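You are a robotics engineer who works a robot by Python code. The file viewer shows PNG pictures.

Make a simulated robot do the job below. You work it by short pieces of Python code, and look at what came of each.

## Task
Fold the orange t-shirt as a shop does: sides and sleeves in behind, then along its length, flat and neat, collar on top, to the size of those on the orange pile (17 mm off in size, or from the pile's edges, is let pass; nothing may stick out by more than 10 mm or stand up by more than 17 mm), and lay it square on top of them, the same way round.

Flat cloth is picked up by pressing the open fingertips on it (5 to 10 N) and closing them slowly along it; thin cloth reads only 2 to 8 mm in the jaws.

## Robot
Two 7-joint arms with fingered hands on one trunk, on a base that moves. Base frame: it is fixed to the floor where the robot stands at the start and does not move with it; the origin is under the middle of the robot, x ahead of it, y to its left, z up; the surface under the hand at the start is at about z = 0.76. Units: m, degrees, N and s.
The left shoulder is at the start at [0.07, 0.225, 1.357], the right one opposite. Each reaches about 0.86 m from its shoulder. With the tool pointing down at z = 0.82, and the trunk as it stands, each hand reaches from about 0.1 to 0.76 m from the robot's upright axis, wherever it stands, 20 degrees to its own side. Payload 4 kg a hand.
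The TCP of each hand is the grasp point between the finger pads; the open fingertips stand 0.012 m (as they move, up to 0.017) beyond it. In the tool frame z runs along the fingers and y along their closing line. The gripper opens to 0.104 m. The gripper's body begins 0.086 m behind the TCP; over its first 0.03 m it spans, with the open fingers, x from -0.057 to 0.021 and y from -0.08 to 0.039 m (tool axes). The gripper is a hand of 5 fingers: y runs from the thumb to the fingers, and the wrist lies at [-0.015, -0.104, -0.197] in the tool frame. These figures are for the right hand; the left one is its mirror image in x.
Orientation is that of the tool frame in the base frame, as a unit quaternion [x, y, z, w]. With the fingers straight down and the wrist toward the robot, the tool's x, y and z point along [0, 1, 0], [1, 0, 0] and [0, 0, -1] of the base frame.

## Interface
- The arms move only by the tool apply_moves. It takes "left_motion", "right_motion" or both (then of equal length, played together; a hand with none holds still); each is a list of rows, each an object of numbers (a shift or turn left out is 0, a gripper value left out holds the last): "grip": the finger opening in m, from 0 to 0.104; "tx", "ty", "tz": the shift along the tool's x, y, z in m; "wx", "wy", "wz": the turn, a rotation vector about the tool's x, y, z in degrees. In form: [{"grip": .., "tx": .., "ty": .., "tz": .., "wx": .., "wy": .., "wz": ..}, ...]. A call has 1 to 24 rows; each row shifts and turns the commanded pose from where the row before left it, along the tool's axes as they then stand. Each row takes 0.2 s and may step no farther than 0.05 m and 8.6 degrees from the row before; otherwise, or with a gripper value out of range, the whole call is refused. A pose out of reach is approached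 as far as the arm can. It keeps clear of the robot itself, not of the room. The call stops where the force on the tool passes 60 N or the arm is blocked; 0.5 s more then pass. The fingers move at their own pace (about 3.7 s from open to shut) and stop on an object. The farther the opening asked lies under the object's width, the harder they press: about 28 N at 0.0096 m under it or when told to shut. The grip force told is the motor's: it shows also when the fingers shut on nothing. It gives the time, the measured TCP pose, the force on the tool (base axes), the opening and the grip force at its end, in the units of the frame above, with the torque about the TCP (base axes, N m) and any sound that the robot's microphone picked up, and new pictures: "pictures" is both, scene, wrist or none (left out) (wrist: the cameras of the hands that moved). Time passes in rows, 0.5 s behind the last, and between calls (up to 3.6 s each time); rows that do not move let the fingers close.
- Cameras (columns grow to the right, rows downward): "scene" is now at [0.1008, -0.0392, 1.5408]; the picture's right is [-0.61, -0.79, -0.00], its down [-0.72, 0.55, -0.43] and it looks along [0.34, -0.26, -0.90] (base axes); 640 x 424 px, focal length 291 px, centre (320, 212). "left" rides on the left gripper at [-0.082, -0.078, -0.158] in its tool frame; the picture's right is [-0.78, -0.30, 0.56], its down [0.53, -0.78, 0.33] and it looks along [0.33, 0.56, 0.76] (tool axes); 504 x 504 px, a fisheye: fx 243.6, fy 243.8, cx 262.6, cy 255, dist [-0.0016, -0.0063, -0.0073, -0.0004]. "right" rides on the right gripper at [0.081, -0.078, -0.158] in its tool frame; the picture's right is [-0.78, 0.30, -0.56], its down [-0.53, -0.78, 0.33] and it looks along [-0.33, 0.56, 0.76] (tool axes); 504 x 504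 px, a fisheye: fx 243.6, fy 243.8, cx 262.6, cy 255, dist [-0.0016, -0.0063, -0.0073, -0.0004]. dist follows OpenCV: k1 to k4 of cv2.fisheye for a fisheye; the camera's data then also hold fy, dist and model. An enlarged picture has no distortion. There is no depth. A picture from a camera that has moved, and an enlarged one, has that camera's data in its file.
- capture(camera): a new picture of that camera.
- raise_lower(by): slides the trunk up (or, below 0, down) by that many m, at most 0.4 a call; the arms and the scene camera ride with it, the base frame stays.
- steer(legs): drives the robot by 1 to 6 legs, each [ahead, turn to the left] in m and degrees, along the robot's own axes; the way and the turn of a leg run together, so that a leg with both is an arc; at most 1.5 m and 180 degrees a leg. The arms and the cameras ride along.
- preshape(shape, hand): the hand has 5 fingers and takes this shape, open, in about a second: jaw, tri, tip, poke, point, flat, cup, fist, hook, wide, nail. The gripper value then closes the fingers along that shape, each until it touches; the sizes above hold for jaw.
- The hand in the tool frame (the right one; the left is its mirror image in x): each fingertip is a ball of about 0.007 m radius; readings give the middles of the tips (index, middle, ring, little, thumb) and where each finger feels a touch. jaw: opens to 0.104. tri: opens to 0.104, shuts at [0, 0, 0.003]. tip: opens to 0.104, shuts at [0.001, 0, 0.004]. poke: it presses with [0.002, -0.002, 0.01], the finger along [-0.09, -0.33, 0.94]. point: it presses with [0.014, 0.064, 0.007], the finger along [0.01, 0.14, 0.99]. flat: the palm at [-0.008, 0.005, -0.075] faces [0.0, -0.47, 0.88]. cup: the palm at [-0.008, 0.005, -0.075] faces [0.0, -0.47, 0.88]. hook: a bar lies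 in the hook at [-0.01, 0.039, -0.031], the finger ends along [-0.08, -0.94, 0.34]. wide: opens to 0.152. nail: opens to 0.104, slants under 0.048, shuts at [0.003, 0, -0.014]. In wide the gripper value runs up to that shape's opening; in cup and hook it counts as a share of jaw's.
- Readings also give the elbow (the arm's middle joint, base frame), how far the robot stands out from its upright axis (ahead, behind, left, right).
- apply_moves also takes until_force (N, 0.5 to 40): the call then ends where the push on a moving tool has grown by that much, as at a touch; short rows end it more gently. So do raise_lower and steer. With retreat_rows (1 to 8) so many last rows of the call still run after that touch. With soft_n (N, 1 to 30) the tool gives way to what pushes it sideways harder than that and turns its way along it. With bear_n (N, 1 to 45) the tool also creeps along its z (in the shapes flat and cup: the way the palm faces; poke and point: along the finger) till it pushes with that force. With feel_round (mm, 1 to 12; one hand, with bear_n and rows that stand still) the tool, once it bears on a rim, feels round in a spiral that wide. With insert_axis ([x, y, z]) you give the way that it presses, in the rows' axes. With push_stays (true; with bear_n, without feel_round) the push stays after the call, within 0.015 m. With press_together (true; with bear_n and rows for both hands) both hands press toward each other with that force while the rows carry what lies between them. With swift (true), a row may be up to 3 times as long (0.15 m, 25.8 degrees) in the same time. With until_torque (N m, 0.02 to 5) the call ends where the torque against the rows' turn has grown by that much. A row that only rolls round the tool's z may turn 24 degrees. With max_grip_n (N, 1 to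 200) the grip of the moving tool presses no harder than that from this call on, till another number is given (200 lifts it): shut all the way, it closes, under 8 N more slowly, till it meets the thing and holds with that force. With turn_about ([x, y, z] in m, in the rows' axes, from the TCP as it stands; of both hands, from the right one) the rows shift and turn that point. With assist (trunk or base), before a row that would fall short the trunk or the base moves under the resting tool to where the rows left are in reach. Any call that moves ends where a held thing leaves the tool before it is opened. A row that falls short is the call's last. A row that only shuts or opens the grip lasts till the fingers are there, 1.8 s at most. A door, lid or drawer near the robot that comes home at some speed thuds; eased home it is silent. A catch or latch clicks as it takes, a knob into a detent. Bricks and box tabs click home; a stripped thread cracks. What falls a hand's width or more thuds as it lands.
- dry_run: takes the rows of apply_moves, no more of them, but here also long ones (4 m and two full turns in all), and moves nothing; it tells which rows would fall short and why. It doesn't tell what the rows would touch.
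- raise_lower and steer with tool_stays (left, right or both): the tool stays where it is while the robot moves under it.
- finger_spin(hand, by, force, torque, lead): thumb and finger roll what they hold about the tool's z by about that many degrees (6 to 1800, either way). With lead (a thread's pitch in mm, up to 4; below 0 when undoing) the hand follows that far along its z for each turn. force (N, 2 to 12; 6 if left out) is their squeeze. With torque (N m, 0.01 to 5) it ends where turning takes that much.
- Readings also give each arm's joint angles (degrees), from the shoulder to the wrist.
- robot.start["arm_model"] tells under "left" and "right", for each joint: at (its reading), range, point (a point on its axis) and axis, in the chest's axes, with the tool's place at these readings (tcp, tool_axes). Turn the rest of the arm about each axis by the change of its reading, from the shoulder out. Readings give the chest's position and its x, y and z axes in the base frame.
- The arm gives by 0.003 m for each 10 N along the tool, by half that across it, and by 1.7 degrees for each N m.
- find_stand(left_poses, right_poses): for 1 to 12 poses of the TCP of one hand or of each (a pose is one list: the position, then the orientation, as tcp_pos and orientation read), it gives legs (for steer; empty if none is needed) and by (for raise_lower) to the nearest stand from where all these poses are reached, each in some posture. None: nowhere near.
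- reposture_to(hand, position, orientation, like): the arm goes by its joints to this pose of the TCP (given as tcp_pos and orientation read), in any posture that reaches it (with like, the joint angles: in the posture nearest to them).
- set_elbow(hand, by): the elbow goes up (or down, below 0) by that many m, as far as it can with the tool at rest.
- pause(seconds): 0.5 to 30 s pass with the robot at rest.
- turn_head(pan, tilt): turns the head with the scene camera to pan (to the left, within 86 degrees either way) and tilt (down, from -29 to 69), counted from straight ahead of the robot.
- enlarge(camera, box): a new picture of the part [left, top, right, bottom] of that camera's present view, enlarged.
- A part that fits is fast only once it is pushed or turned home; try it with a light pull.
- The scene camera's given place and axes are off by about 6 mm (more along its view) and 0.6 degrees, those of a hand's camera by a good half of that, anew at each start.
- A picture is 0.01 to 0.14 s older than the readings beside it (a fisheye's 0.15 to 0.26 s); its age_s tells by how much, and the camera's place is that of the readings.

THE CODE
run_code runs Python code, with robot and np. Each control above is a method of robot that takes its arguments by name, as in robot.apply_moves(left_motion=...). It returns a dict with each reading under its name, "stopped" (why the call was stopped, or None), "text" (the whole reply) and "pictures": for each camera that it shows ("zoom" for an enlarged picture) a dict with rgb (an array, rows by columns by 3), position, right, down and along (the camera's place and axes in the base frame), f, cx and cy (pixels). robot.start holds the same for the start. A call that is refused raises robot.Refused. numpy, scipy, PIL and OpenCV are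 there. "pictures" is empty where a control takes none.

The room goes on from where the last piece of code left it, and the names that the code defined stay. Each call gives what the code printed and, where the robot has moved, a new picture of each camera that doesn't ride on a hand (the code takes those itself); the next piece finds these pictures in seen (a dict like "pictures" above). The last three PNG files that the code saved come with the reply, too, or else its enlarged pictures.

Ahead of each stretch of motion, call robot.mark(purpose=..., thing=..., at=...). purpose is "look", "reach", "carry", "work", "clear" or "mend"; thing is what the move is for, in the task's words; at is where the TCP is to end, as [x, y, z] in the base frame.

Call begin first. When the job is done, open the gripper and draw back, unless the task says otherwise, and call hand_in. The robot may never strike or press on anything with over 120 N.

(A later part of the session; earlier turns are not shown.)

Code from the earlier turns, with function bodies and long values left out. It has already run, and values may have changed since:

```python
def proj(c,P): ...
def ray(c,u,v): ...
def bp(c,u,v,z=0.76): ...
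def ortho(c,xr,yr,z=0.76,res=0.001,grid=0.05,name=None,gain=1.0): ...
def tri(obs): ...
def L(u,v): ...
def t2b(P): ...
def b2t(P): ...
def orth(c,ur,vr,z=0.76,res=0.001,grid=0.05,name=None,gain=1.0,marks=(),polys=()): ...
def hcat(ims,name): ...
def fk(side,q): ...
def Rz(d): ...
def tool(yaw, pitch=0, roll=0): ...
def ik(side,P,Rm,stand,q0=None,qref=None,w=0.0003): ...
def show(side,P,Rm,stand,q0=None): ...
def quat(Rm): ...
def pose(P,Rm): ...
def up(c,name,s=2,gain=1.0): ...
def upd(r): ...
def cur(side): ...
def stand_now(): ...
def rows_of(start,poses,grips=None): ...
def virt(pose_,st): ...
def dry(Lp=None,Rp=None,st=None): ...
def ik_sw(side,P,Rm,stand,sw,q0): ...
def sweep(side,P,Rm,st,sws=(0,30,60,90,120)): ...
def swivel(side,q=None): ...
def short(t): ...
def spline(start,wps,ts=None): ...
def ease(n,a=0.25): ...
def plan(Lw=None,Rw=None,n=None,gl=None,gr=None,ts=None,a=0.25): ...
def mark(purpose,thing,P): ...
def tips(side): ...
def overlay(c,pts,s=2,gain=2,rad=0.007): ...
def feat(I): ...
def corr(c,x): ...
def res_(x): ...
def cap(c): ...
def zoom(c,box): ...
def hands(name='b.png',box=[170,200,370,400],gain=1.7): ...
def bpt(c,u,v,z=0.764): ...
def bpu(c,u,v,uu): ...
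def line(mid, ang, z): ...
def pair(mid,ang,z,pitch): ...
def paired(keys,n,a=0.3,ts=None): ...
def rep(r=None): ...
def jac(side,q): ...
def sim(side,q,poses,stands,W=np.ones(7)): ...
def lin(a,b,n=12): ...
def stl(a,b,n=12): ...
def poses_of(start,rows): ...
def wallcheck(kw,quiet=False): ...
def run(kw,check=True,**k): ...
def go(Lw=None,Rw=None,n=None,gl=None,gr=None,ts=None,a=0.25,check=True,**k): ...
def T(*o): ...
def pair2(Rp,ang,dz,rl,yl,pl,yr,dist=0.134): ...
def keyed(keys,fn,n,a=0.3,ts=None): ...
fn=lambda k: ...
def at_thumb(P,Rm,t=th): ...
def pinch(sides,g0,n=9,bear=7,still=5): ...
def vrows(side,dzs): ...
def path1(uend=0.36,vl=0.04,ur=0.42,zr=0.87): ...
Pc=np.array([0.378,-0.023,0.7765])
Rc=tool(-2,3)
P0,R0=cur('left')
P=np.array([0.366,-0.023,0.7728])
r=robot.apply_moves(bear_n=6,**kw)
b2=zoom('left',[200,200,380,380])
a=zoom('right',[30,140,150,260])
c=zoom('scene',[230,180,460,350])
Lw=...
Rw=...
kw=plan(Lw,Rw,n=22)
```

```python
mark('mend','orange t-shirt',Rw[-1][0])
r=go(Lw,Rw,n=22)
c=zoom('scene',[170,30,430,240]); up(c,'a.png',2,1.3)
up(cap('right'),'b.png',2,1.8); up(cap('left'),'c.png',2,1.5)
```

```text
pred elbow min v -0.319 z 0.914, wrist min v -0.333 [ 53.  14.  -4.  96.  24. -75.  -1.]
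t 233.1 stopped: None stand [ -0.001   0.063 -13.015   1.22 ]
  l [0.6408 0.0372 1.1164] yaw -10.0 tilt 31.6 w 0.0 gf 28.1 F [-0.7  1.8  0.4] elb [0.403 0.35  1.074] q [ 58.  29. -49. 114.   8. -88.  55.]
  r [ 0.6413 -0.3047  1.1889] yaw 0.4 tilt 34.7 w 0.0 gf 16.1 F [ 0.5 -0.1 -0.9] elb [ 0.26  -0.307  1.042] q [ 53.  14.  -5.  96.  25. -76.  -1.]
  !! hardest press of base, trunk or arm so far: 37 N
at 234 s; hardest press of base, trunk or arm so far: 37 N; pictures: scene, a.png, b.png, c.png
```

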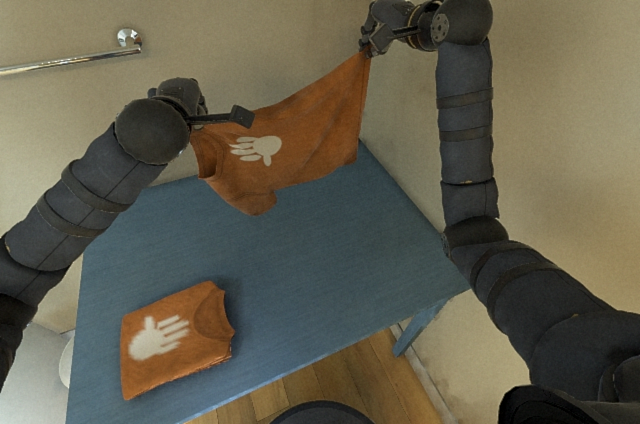

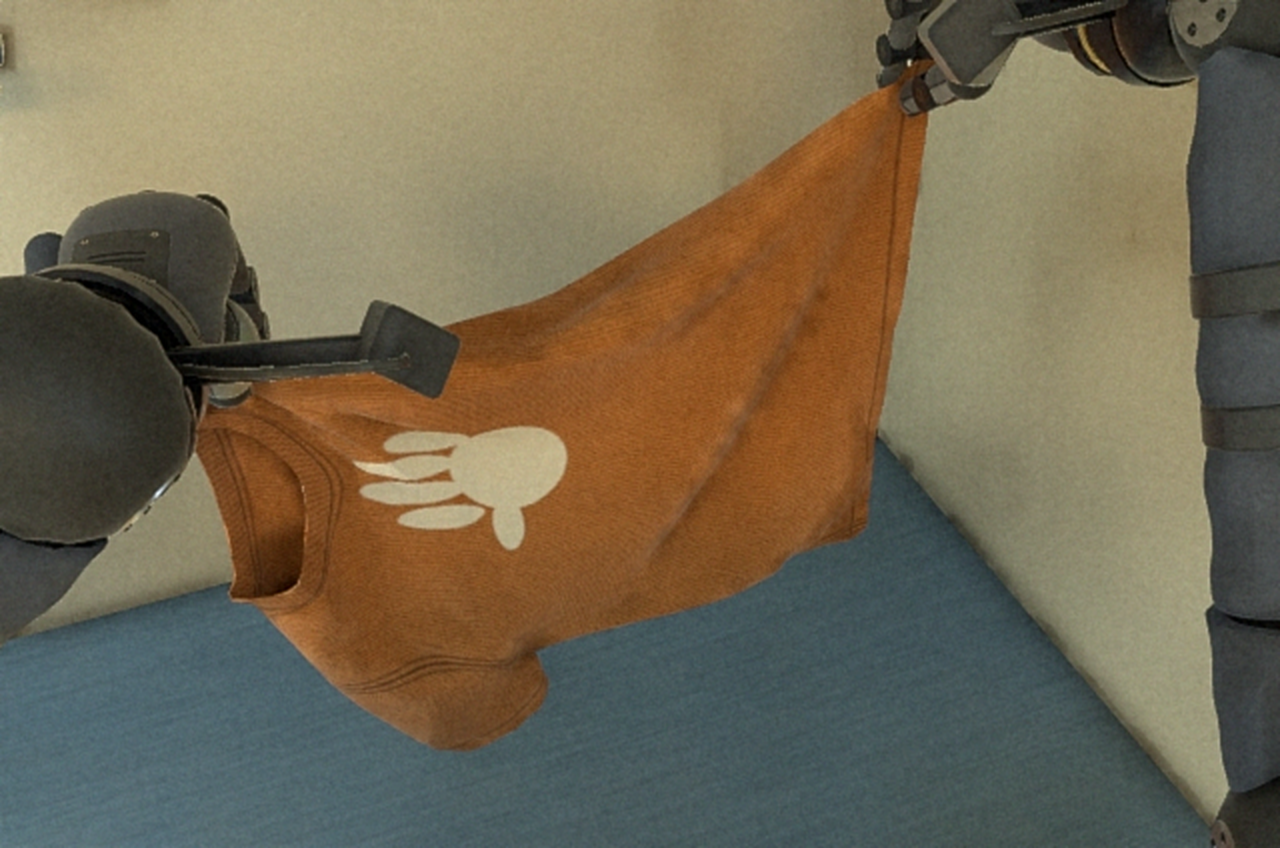

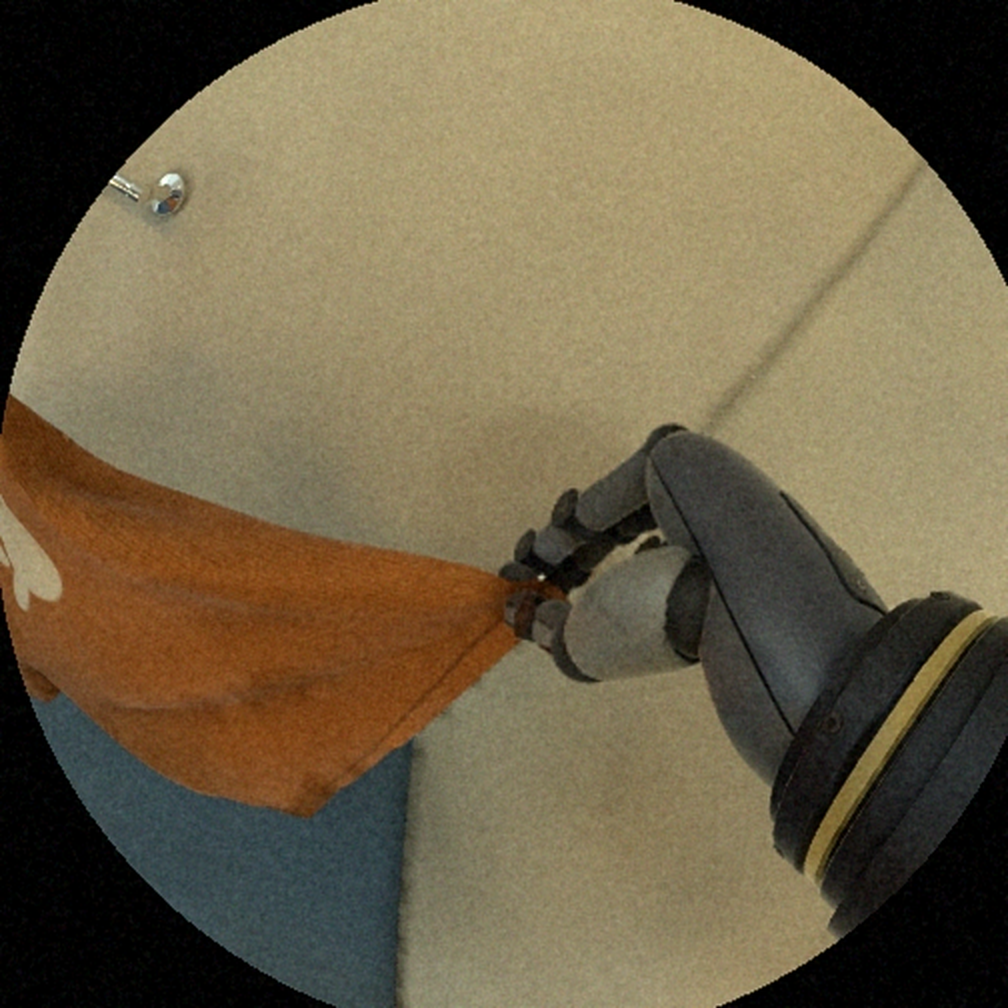

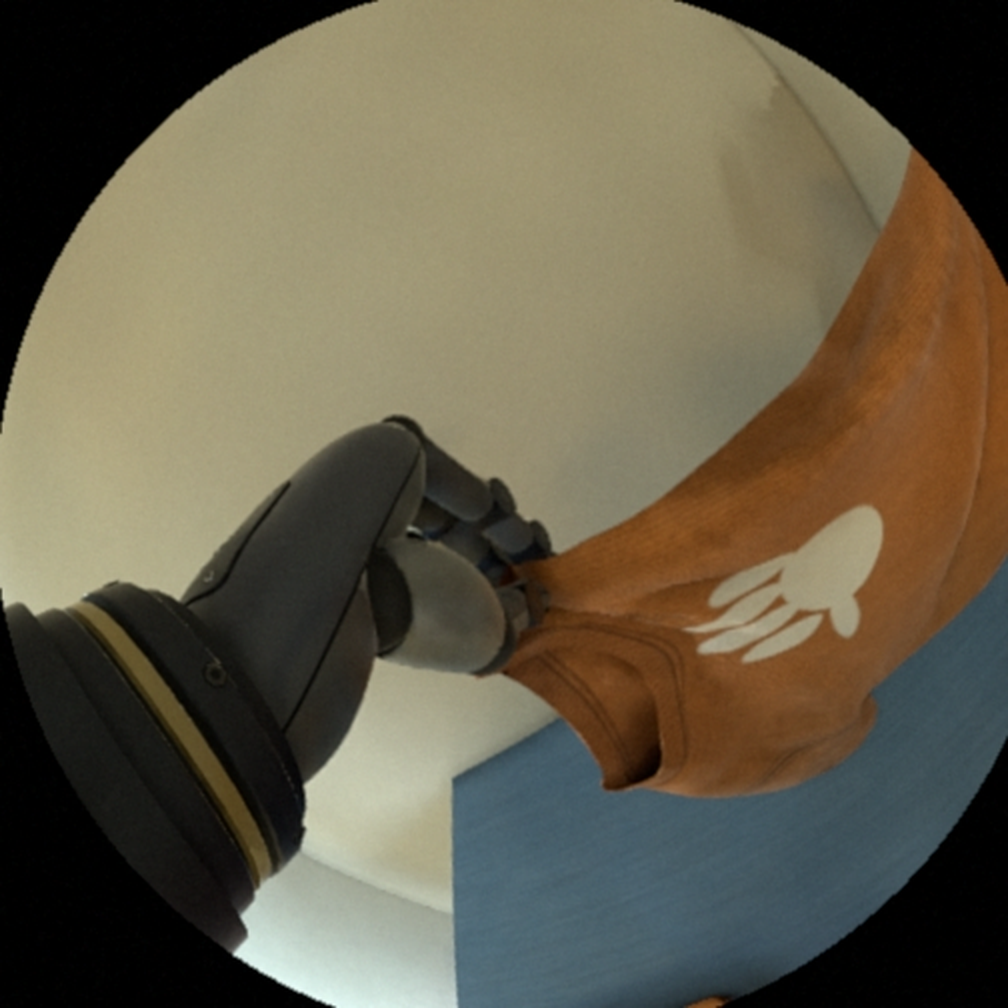

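```python
c=zoom('scene',[180,100,380,232]); up(c,'a.png',2,1.3)
a=zoom('right',[10,250,200,420]); up(a,'b.png',2,1.7)
bb=zoom('left',[245,200,500,410]); up(bb,'c.png',2,1.5)
```

```text
at 234 s; hardest press of base, trunk or arm so far: 37 N; pictures: a.png, b.png, c.png
```

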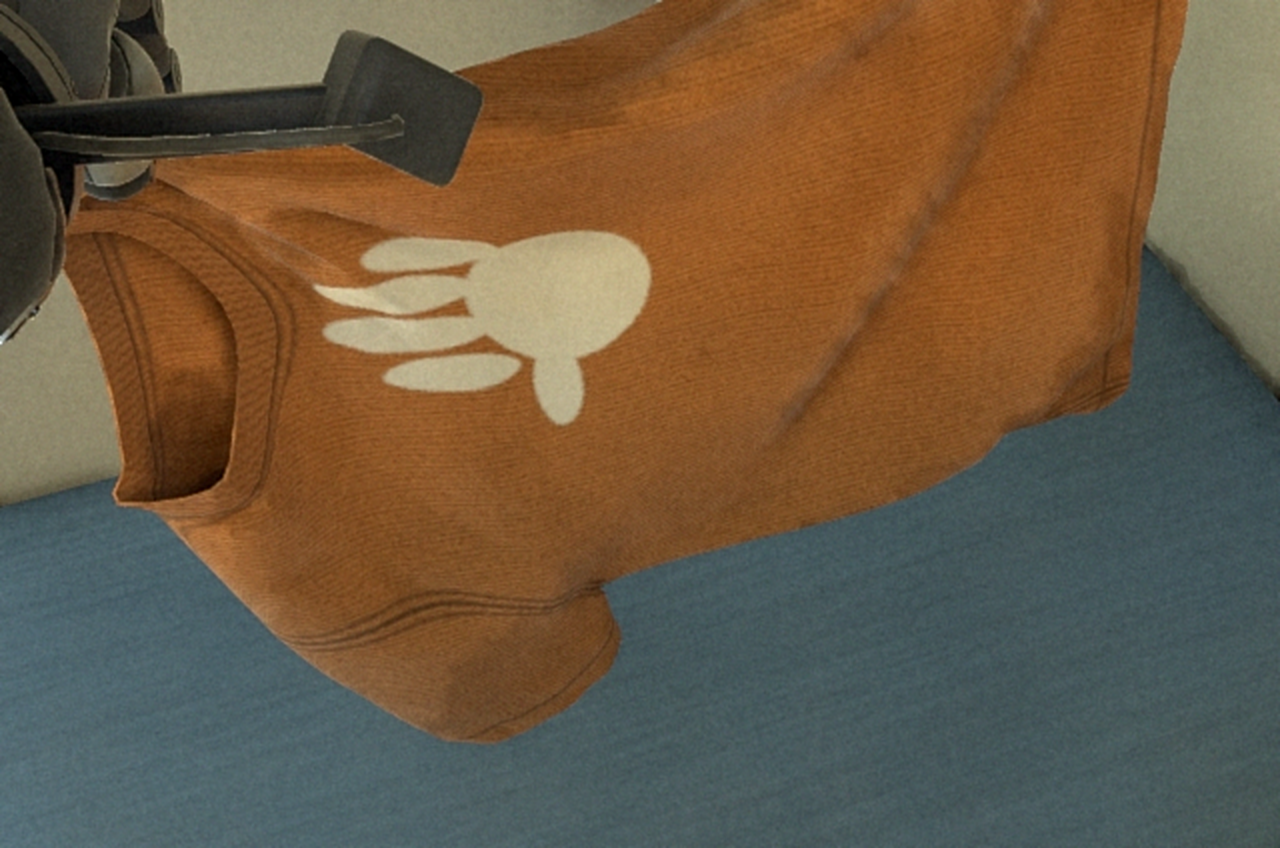

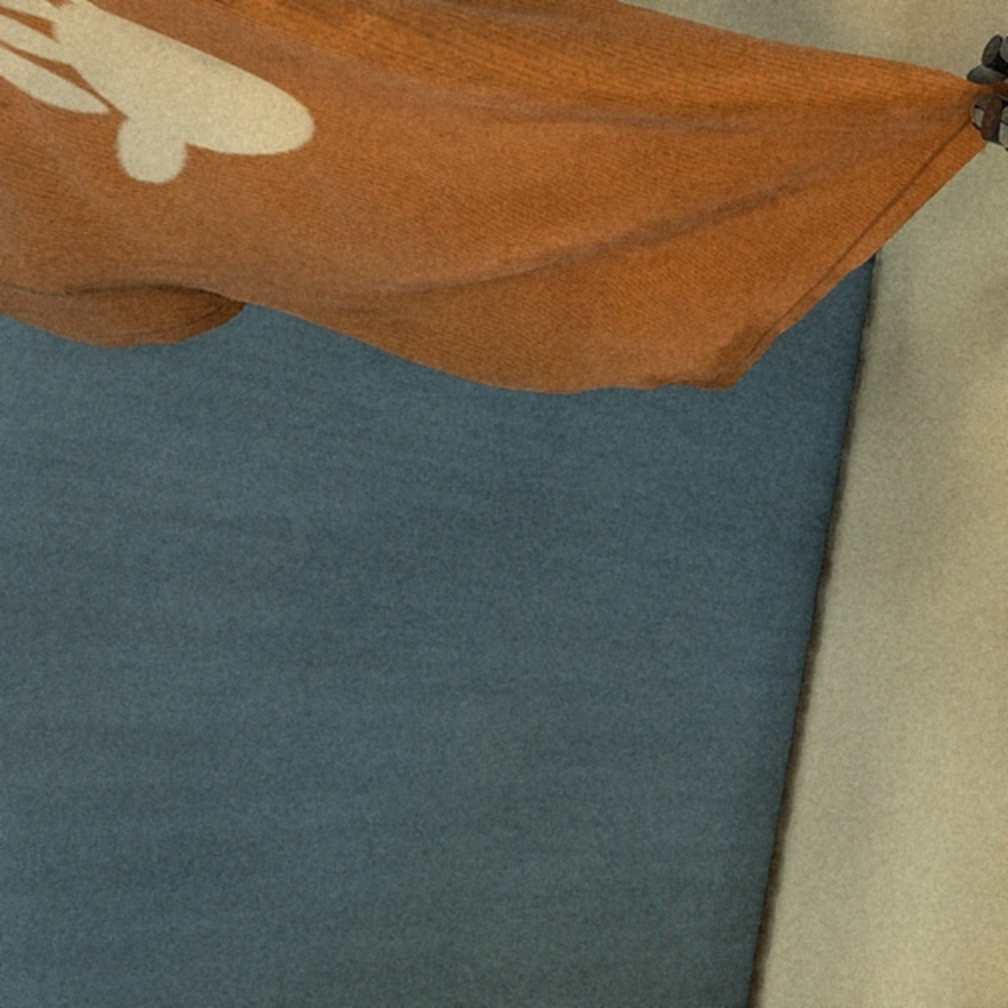

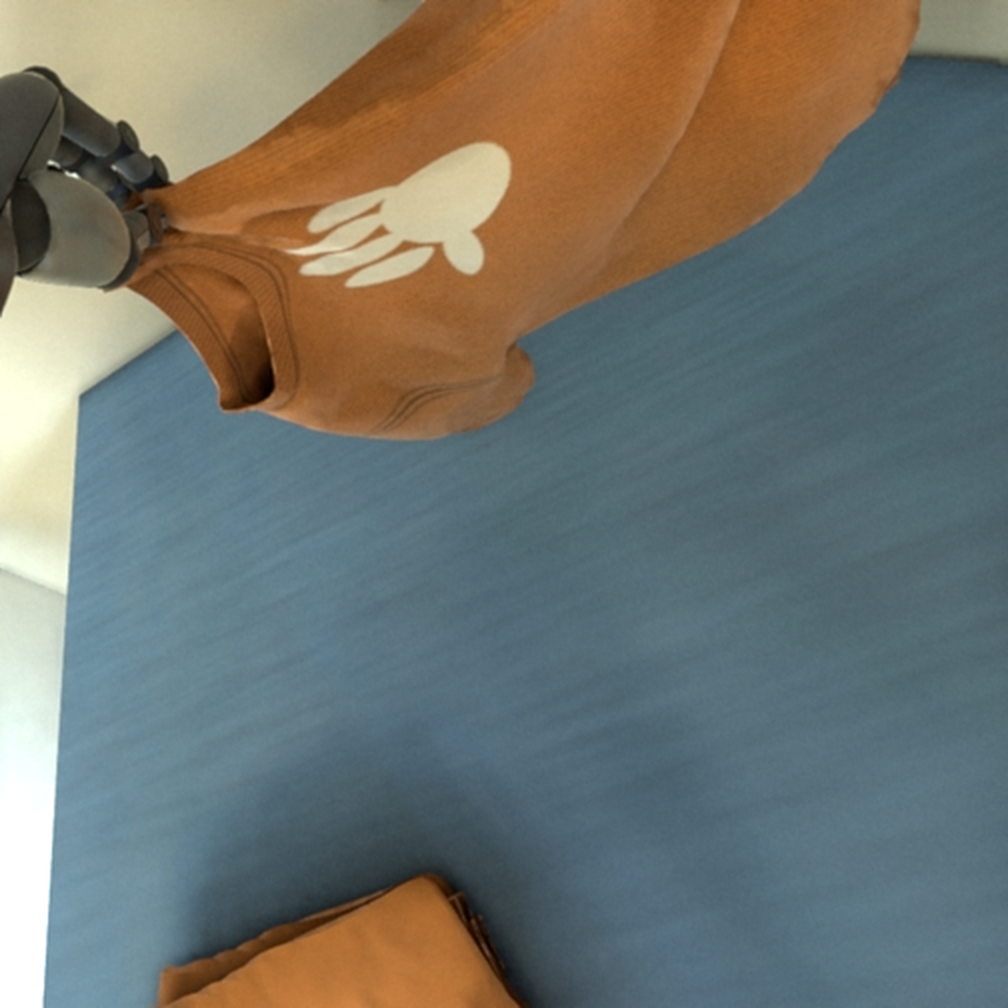

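```python
h=lambda cam,x,y:(cam,x/2,y/2)
print('collar B',T(h(c,115,500),h(bb,221,408)))
print('armpit',T(h(c,603,585),h(bb,517,340),h(a,243,303)))
print('corner B',T(h(c,1128,390),h(a,735,386)))
print('cuff top',T(h(c,480,742),h(a,130,347)))
print('print thumb',T(h(c,562,425),h(bb,473,274),h(a,150,182)))
print('print palm',T(h(c,651,275),h(bb,508,160),h(a,314,128)))
print('print f3 tip',T(h(c,323,333),h(bb,300,272)))
print('armhole top',T(h(c,285,640),h(bb,385,430)))
```

```text
collar B (array([0.6188, 0.0815, 1.0087]), np.float64(0.118), [[0.1, 0.2], [-0.1, -0.0]])
armpit (array([ 0.6567, -0.0809,  0.8604]), np.float64(0.282), [[5.2, 5.4], [-0.5, -2.1], [-2.1, -4.8]])
corner B (array([ 0.6676, -0.3278,  0.8814]), np.float64(0.435), [[1.1, 0.3], [-0.4, -0.6]])
cuff top (array([ 0.6754, -0.0238,  0.7583]), np.float64(0.365), [[13.8, 7.4], [-0.5, -12.9]])
print thumb (array([ 0.6329, -0.0685,  0.9766]), np.float64(0.175), [[0.7, 1.6], [-0.3, -0.9], [-0.9, -0.5]])
print palm (array([ 0.6345, -0.1074,  1.0315]), np.float64(0.168), [[-1.0, -0.0], [-1.0, -1.1], [-1.4, 2.3]])
print f3 tip (array([0.6404, 0.0029, 1.0363]), np.float64(0.087), [[0.1, 0.1], [-0.0, -0.0]])
armhole top (array([0.6186, 0.035 , 0.9227]), np.float64(0.195), [[18.1, -1.1], [-10.7, 2.7]])
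at 234 s; hardest press of base, trunk or arm so far: 37 N; pictures: none, as the robot has not moved
```

```python
vl=0.030; vr=-0.338
Lw=[(np.array([0.72,0.033,1.14]),tool(-8,38)),(np.array([0.765,vl,1.125]),tool(-6,42))]
Rw=[(np.array([0.72,-0.33,1.205]),tool(0,42)),(np.array([0.765,vr,1.19]),tool(0,48))]
kw=plan(Lw,Rw,n=7); print(robot.dry_run(**kw)['text'][:100]); print(wallcheck(kw))
Lw2=[(np.array([0.72,vl,1.09]),tool(-6,36)),(np.array([0.55,vl,0.945]),tool(-5,20)),(np.array([0.366,vl,0.787]),tool(-4,3))]
Rw2=[(np.array([0.715,vr,1.152]),tool(0,42)),(np.array([0.535,vr,1.0]),tool(0,22)),(np.array([0.335,vr,0.832]),tool(0,0))]
kw2=plan(Lw+Lw2,Rw+Rw2,n=24); print(robot.dry_run(**kw2)['text'][:200]); print(wallcheck(kw2))
```

```text
every row is in reach
left fingertips at the last pose, as now bent (base frame): [[0.737, -0.242, 1
  pred elbow min v -0.307 z 1.046, wrist min v -0.353 [ 61.  10.  -5.  65.  30. -42. -16.]
True
every row is in reach
left fingertips at the last pose, as now bent (base frame): [[0.364, -0.105, 0.781], [0.372, -0.087, 0.782], [0.369, -0.07, 0.785], [0.376, -0.056, 0.798], [0.358, -0.092, 0.786]
  pred elbow min v -0.323 z 0.923, wrist min v -0.353 [-12.  26.  12. 123.  34. -76.  -7.]
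True
at 234 s; hardest press of base, trunk or arm so far: 37 N; pictures: scene
```

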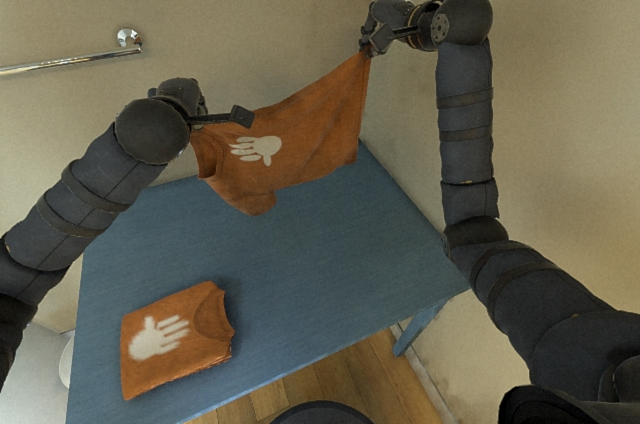

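```python
mark('work','orange t-shirt',Lw2[-1][0])
r=go(Lw,Rw,n=7)
r=go(Lw2,Rw2,n=24)
c=zoom('scene',[220,160,470,350]); up(c,'a.png',2,1.3)
up(cap('right'),'b.png',2,1.8); up(cap('left'),'c.png',2,1.5)
```

```text
pred elbow min v -0.307 z 1.046, wrist min v -0.353 [ 61.  10.  -5.  65.  30. -42. -16.]
t 235.9 stopped: None stand [ -0.001   0.064 -13.015   1.219]
  l [0.7648 0.0298 1.1257] yaw -6.5 tilt 42.1 w 0.0 gf 28.2 F [0.4 1.2 0.2] elb [0.416 0.317 1.084] q [ 62.  23. -51.  89.  -4. -66.  57.]
  r [ 0.7651 -0.3382  1.191 ] yaw -0.3 tilt 48.2 w 0.0 gf 15.8 F [ 1.2 -0.2 -0.4] elb [ 0.287 -0.305  1.083] q [ 62.  13. -10.  65.  32. -40. -11.]
  !! hardest press of base, trunk or arm so far: 37 N
  pred elbow min v -0.351 z 0.940, wrist min v -0.353 [-14.  33.   8. 123.  36. -72.  -1.]
t 241.2 stopped: None stand [ -0.001   0.063 -13.015   1.22 ]
  l [0.3662 0.0288 0.7856] yaw -4.1 tilt 3.0 w 0.0 gf 28.0 F [ 0.3  0.3 -0.3] elb [0.243 0.359 0.928] q [ 18.  24. -71. 121. -15. -97.  79.]
  r [ 0.3349 -0.3379  0.8315] yaw -0.2 tilt 0.2 w 0.0 gf 15.8 F [0.5 1.3 1.6] elb [-0.069 -0.338  0.948] q [-14.  33.   8. 123.  36. -71.  -0.]
  !! hardest press of base, trunk or arm so far: 37 N
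at 241 s; hardest press of base, trunk or arm so far: 37 N; pictures: scene, a.png, b.png, c.png
```

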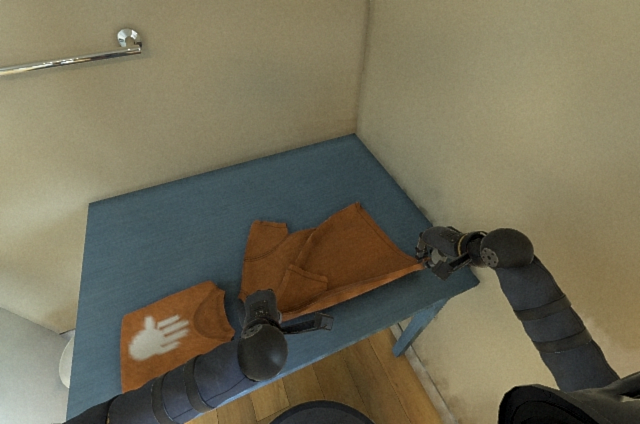

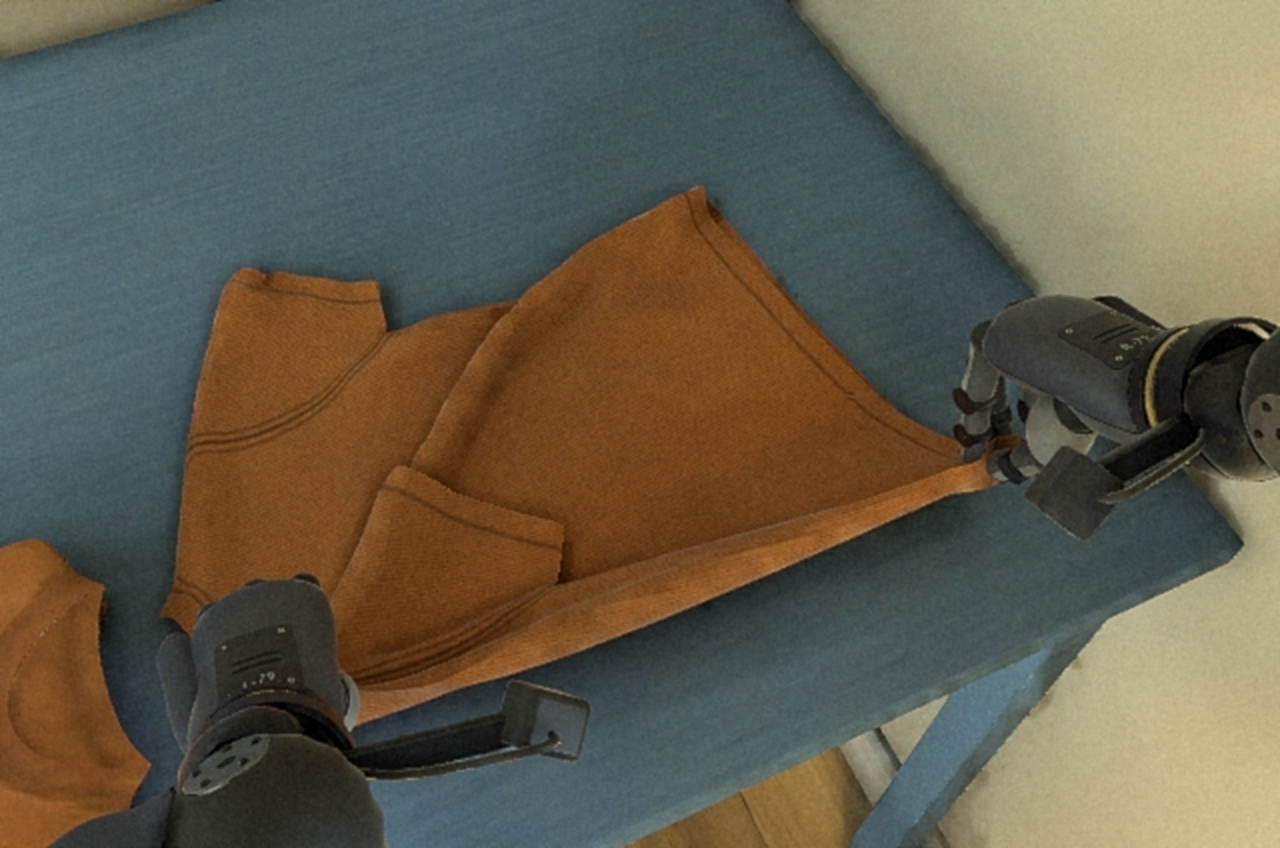

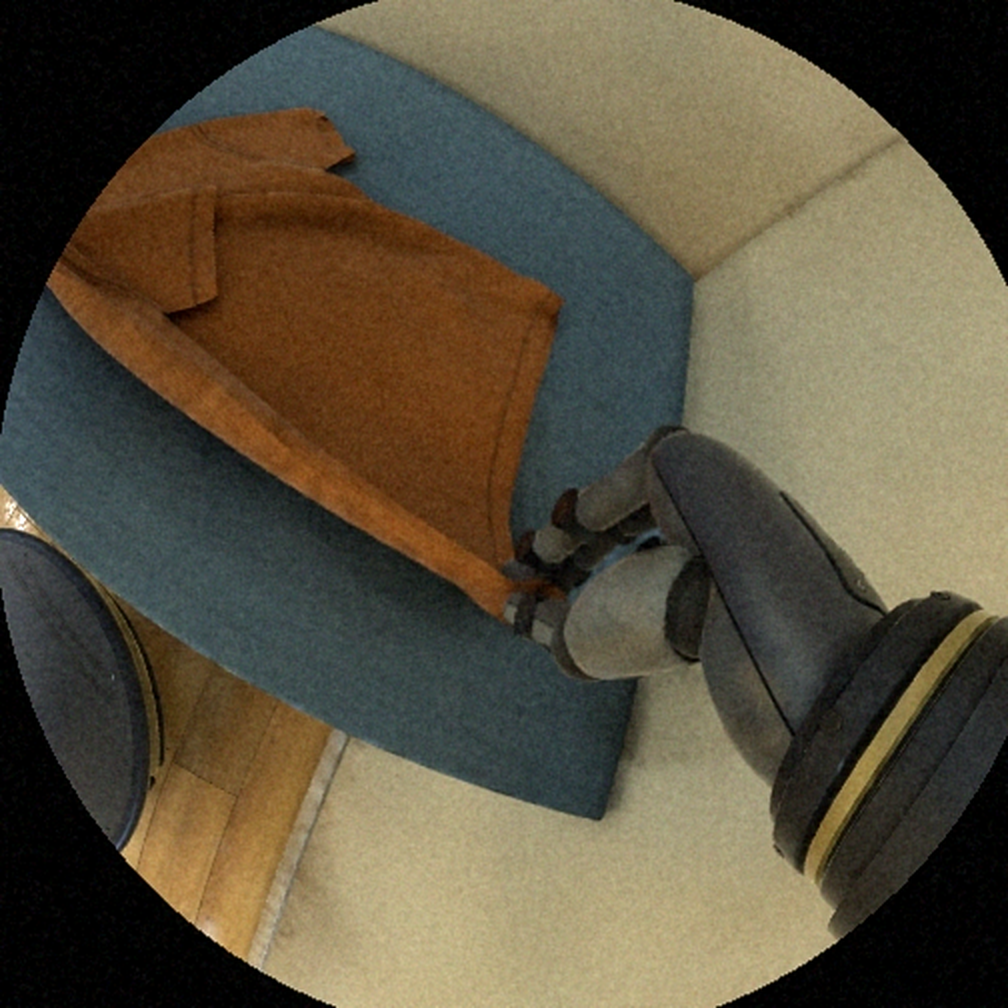

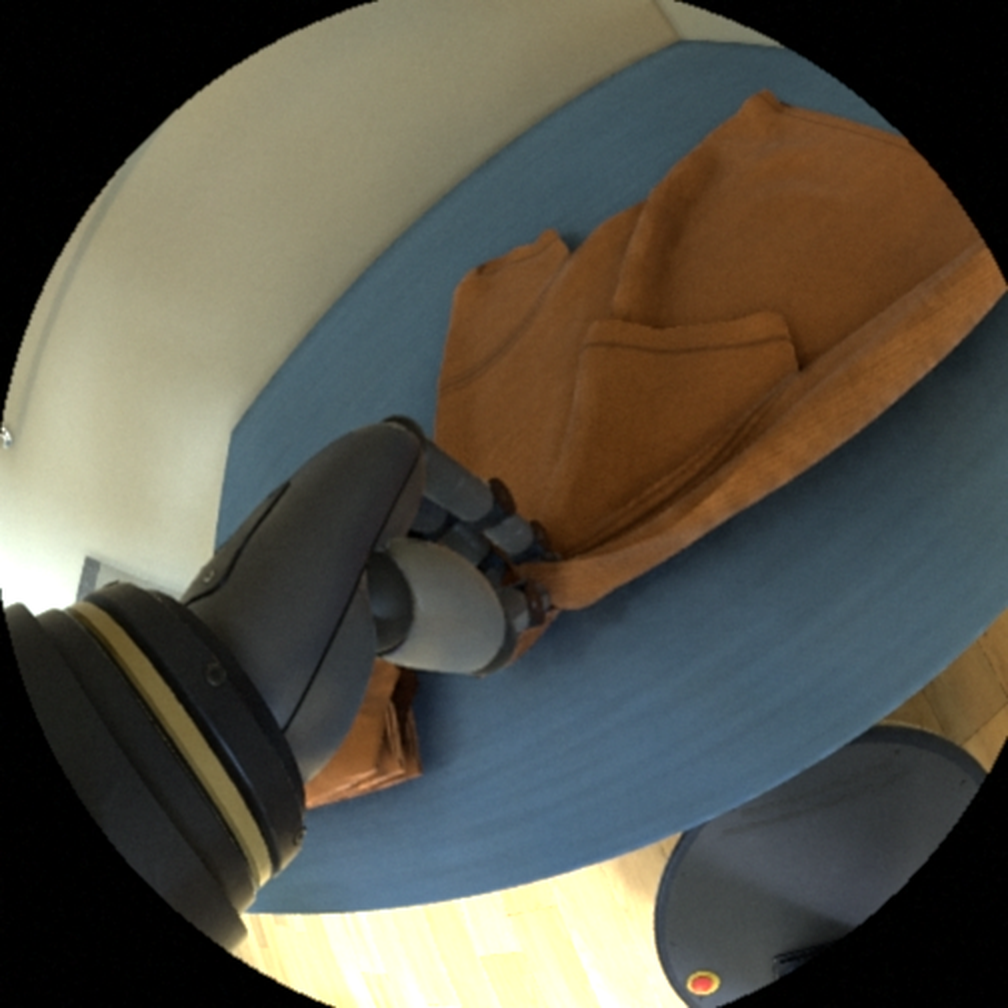

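```python
o=orth(c,(0.28,0.74),(-0.42,0.16),0.764,0.0004,0.05,'a.png',1.3)
for n,p in (('cuffB top',(243,268)),('cuffB low',(378,282)),('armpit B',(387,331)),('armhole B top',(188,450)),('collar B',(162,615)),('corner B',(702,186)),('ripple end',(517,302)),('cuffA top',(400,465)),('cuffA low',(563,524))):
    print(n,bpt(c,p[0]/2,p[1]/2,0.764))
bb=zoom('left',[215,30,460,280]); up(bb,'b.png',2,1.5)
a=zoom('right',[30,40,300,330]); up(a,'c.png',2,1.7)
```

```text
cuffB top [ 0.6672 -0.0128  0.764 ]
cuffB low [ 0.6221 -0.0899  0.764 ]
armpit B [ 0.5833 -0.0827  0.764 ]
armhole B top [0.5481 0.052  0.764 ]
collar B [0.4544 0.0885 0.764 ]
corner B [ 0.6143 -0.3211  0.764 ]
ripple end [ 0.5724 -0.1662  0.764 ]
cuffA top [ 0.4905 -0.0586  0.764 ]
cuffA low [ 0.4195 -0.1303  0.764 ]
at 241 s; hardest press of base, trunk or arm so far: 37 N; pictures: a.png, b.png, c.png
```

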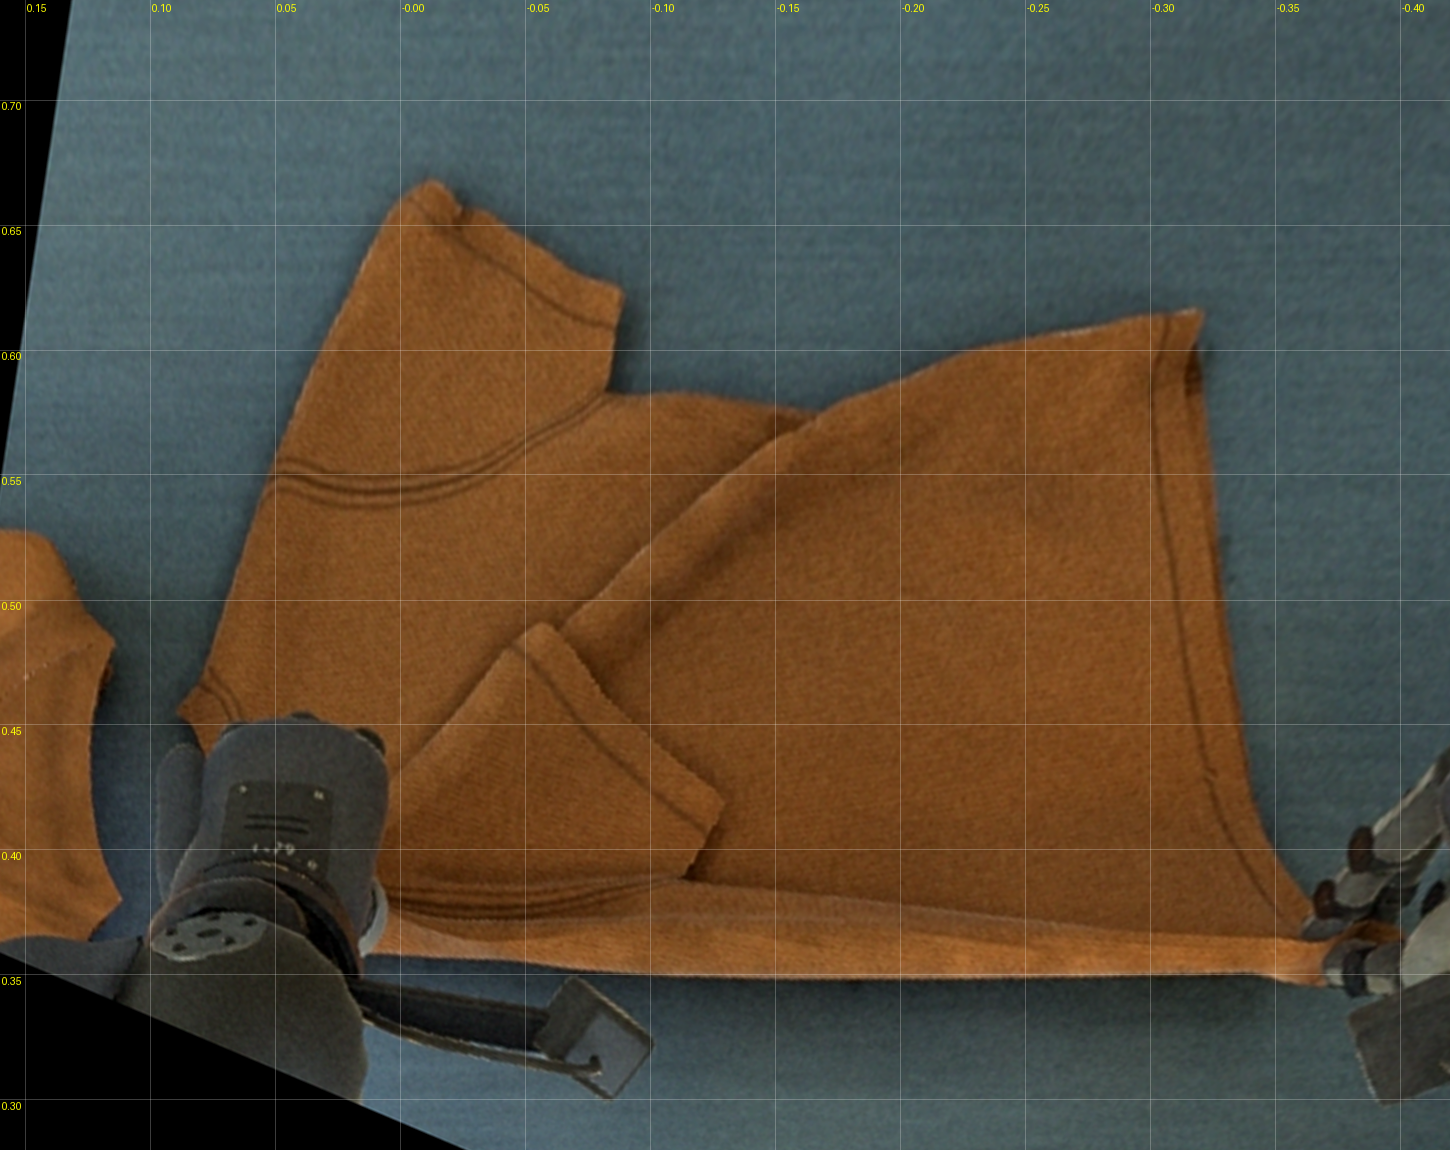

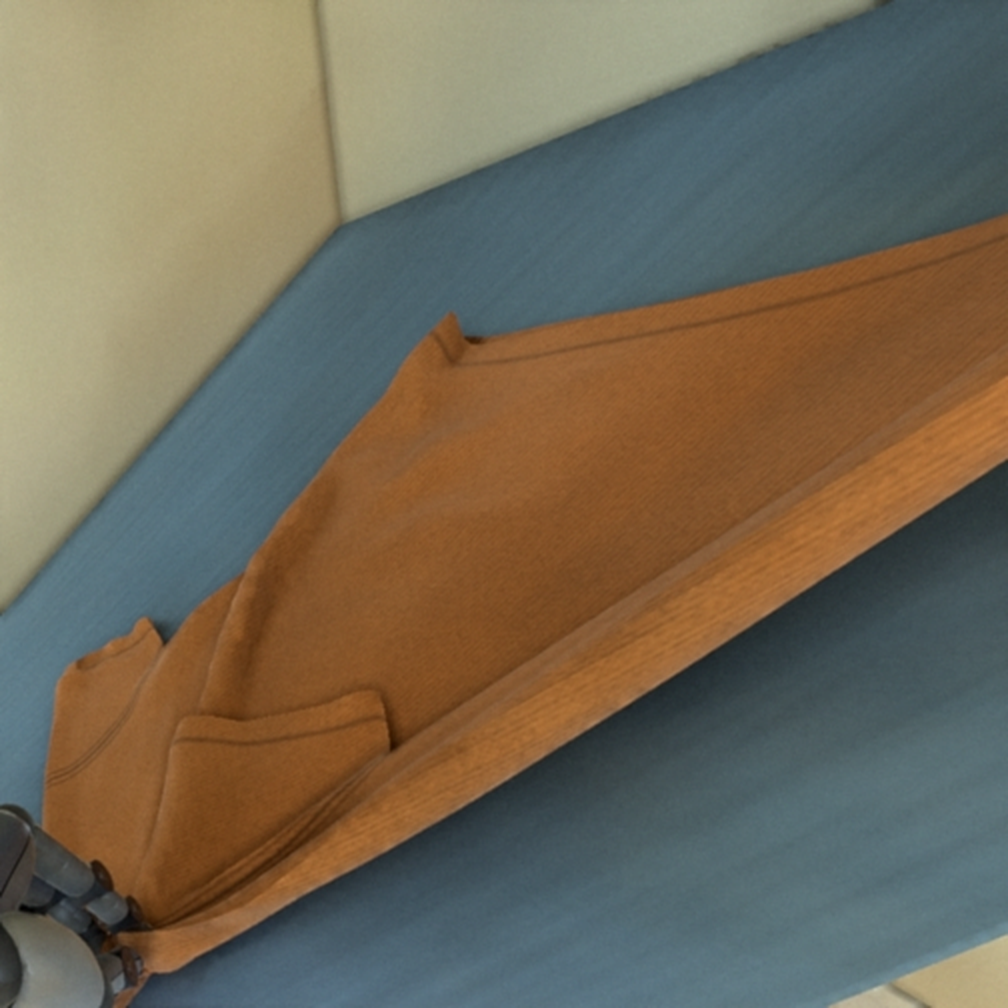

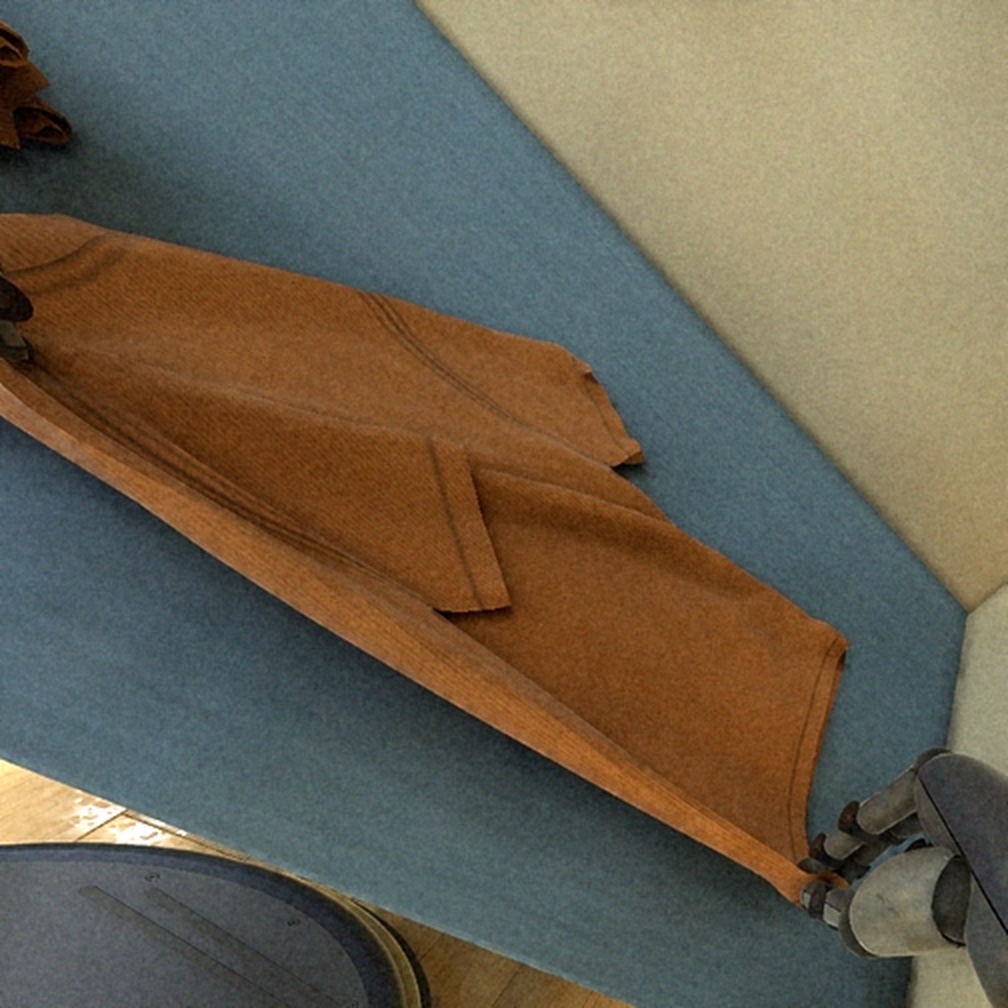

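```python
P1=np.array([0.286,-0.341,0.790])
mark('work','hem corner of the orange t-shirt',P1)
r=go(None,[(np.array([0.31,-0.34,0.805]),tool(0,0)),(P1,tool(0,0))],n=8)
c=zoom('scene',[220,160,470,350]); up(c,'a.png',2,1.3)
o=orth(c,(0.25,0.74),(-0.42,0.16),0.764,0.0004,0.05,'b.png',1.3)
a=zoom('right',[30,40,330,360]); up(a,'c.png',2,1.7)
```

```text
pred elbow min v -0.337 z 0.948, wrist min v -0.356 [-26.  31.  12. 123.  37. -61.  -6.]
t 243.2 stopped: None stand [ -0.001   0.064 -13.015   1.22 ]
  l [0.3662 0.0288 0.7861] yaw -4.0 tilt 3.0 w 0.0 gf 27.8 F [1.5 0.5 0. ] elb [0.246 0.359 0.929] q [ 19.  24. -72. 121. -14. -97.  79.]
  r [ 0.2853 -0.3413  0.7908] yaw 0.3 tilt 0.3 w 0.0 gf 16.2 F [1.5 1.6 0.5] elb [-0.126 -0.317  0.959] q [-26.  31.  12. 124.  37. -62.  -6.]
  !! hardest press of base, trunk or arm so far: 37 N
at 243 s; hardest press of base, trunk or arm so far: 37 N; pictures: scene, a.png, b.png, c.png
```

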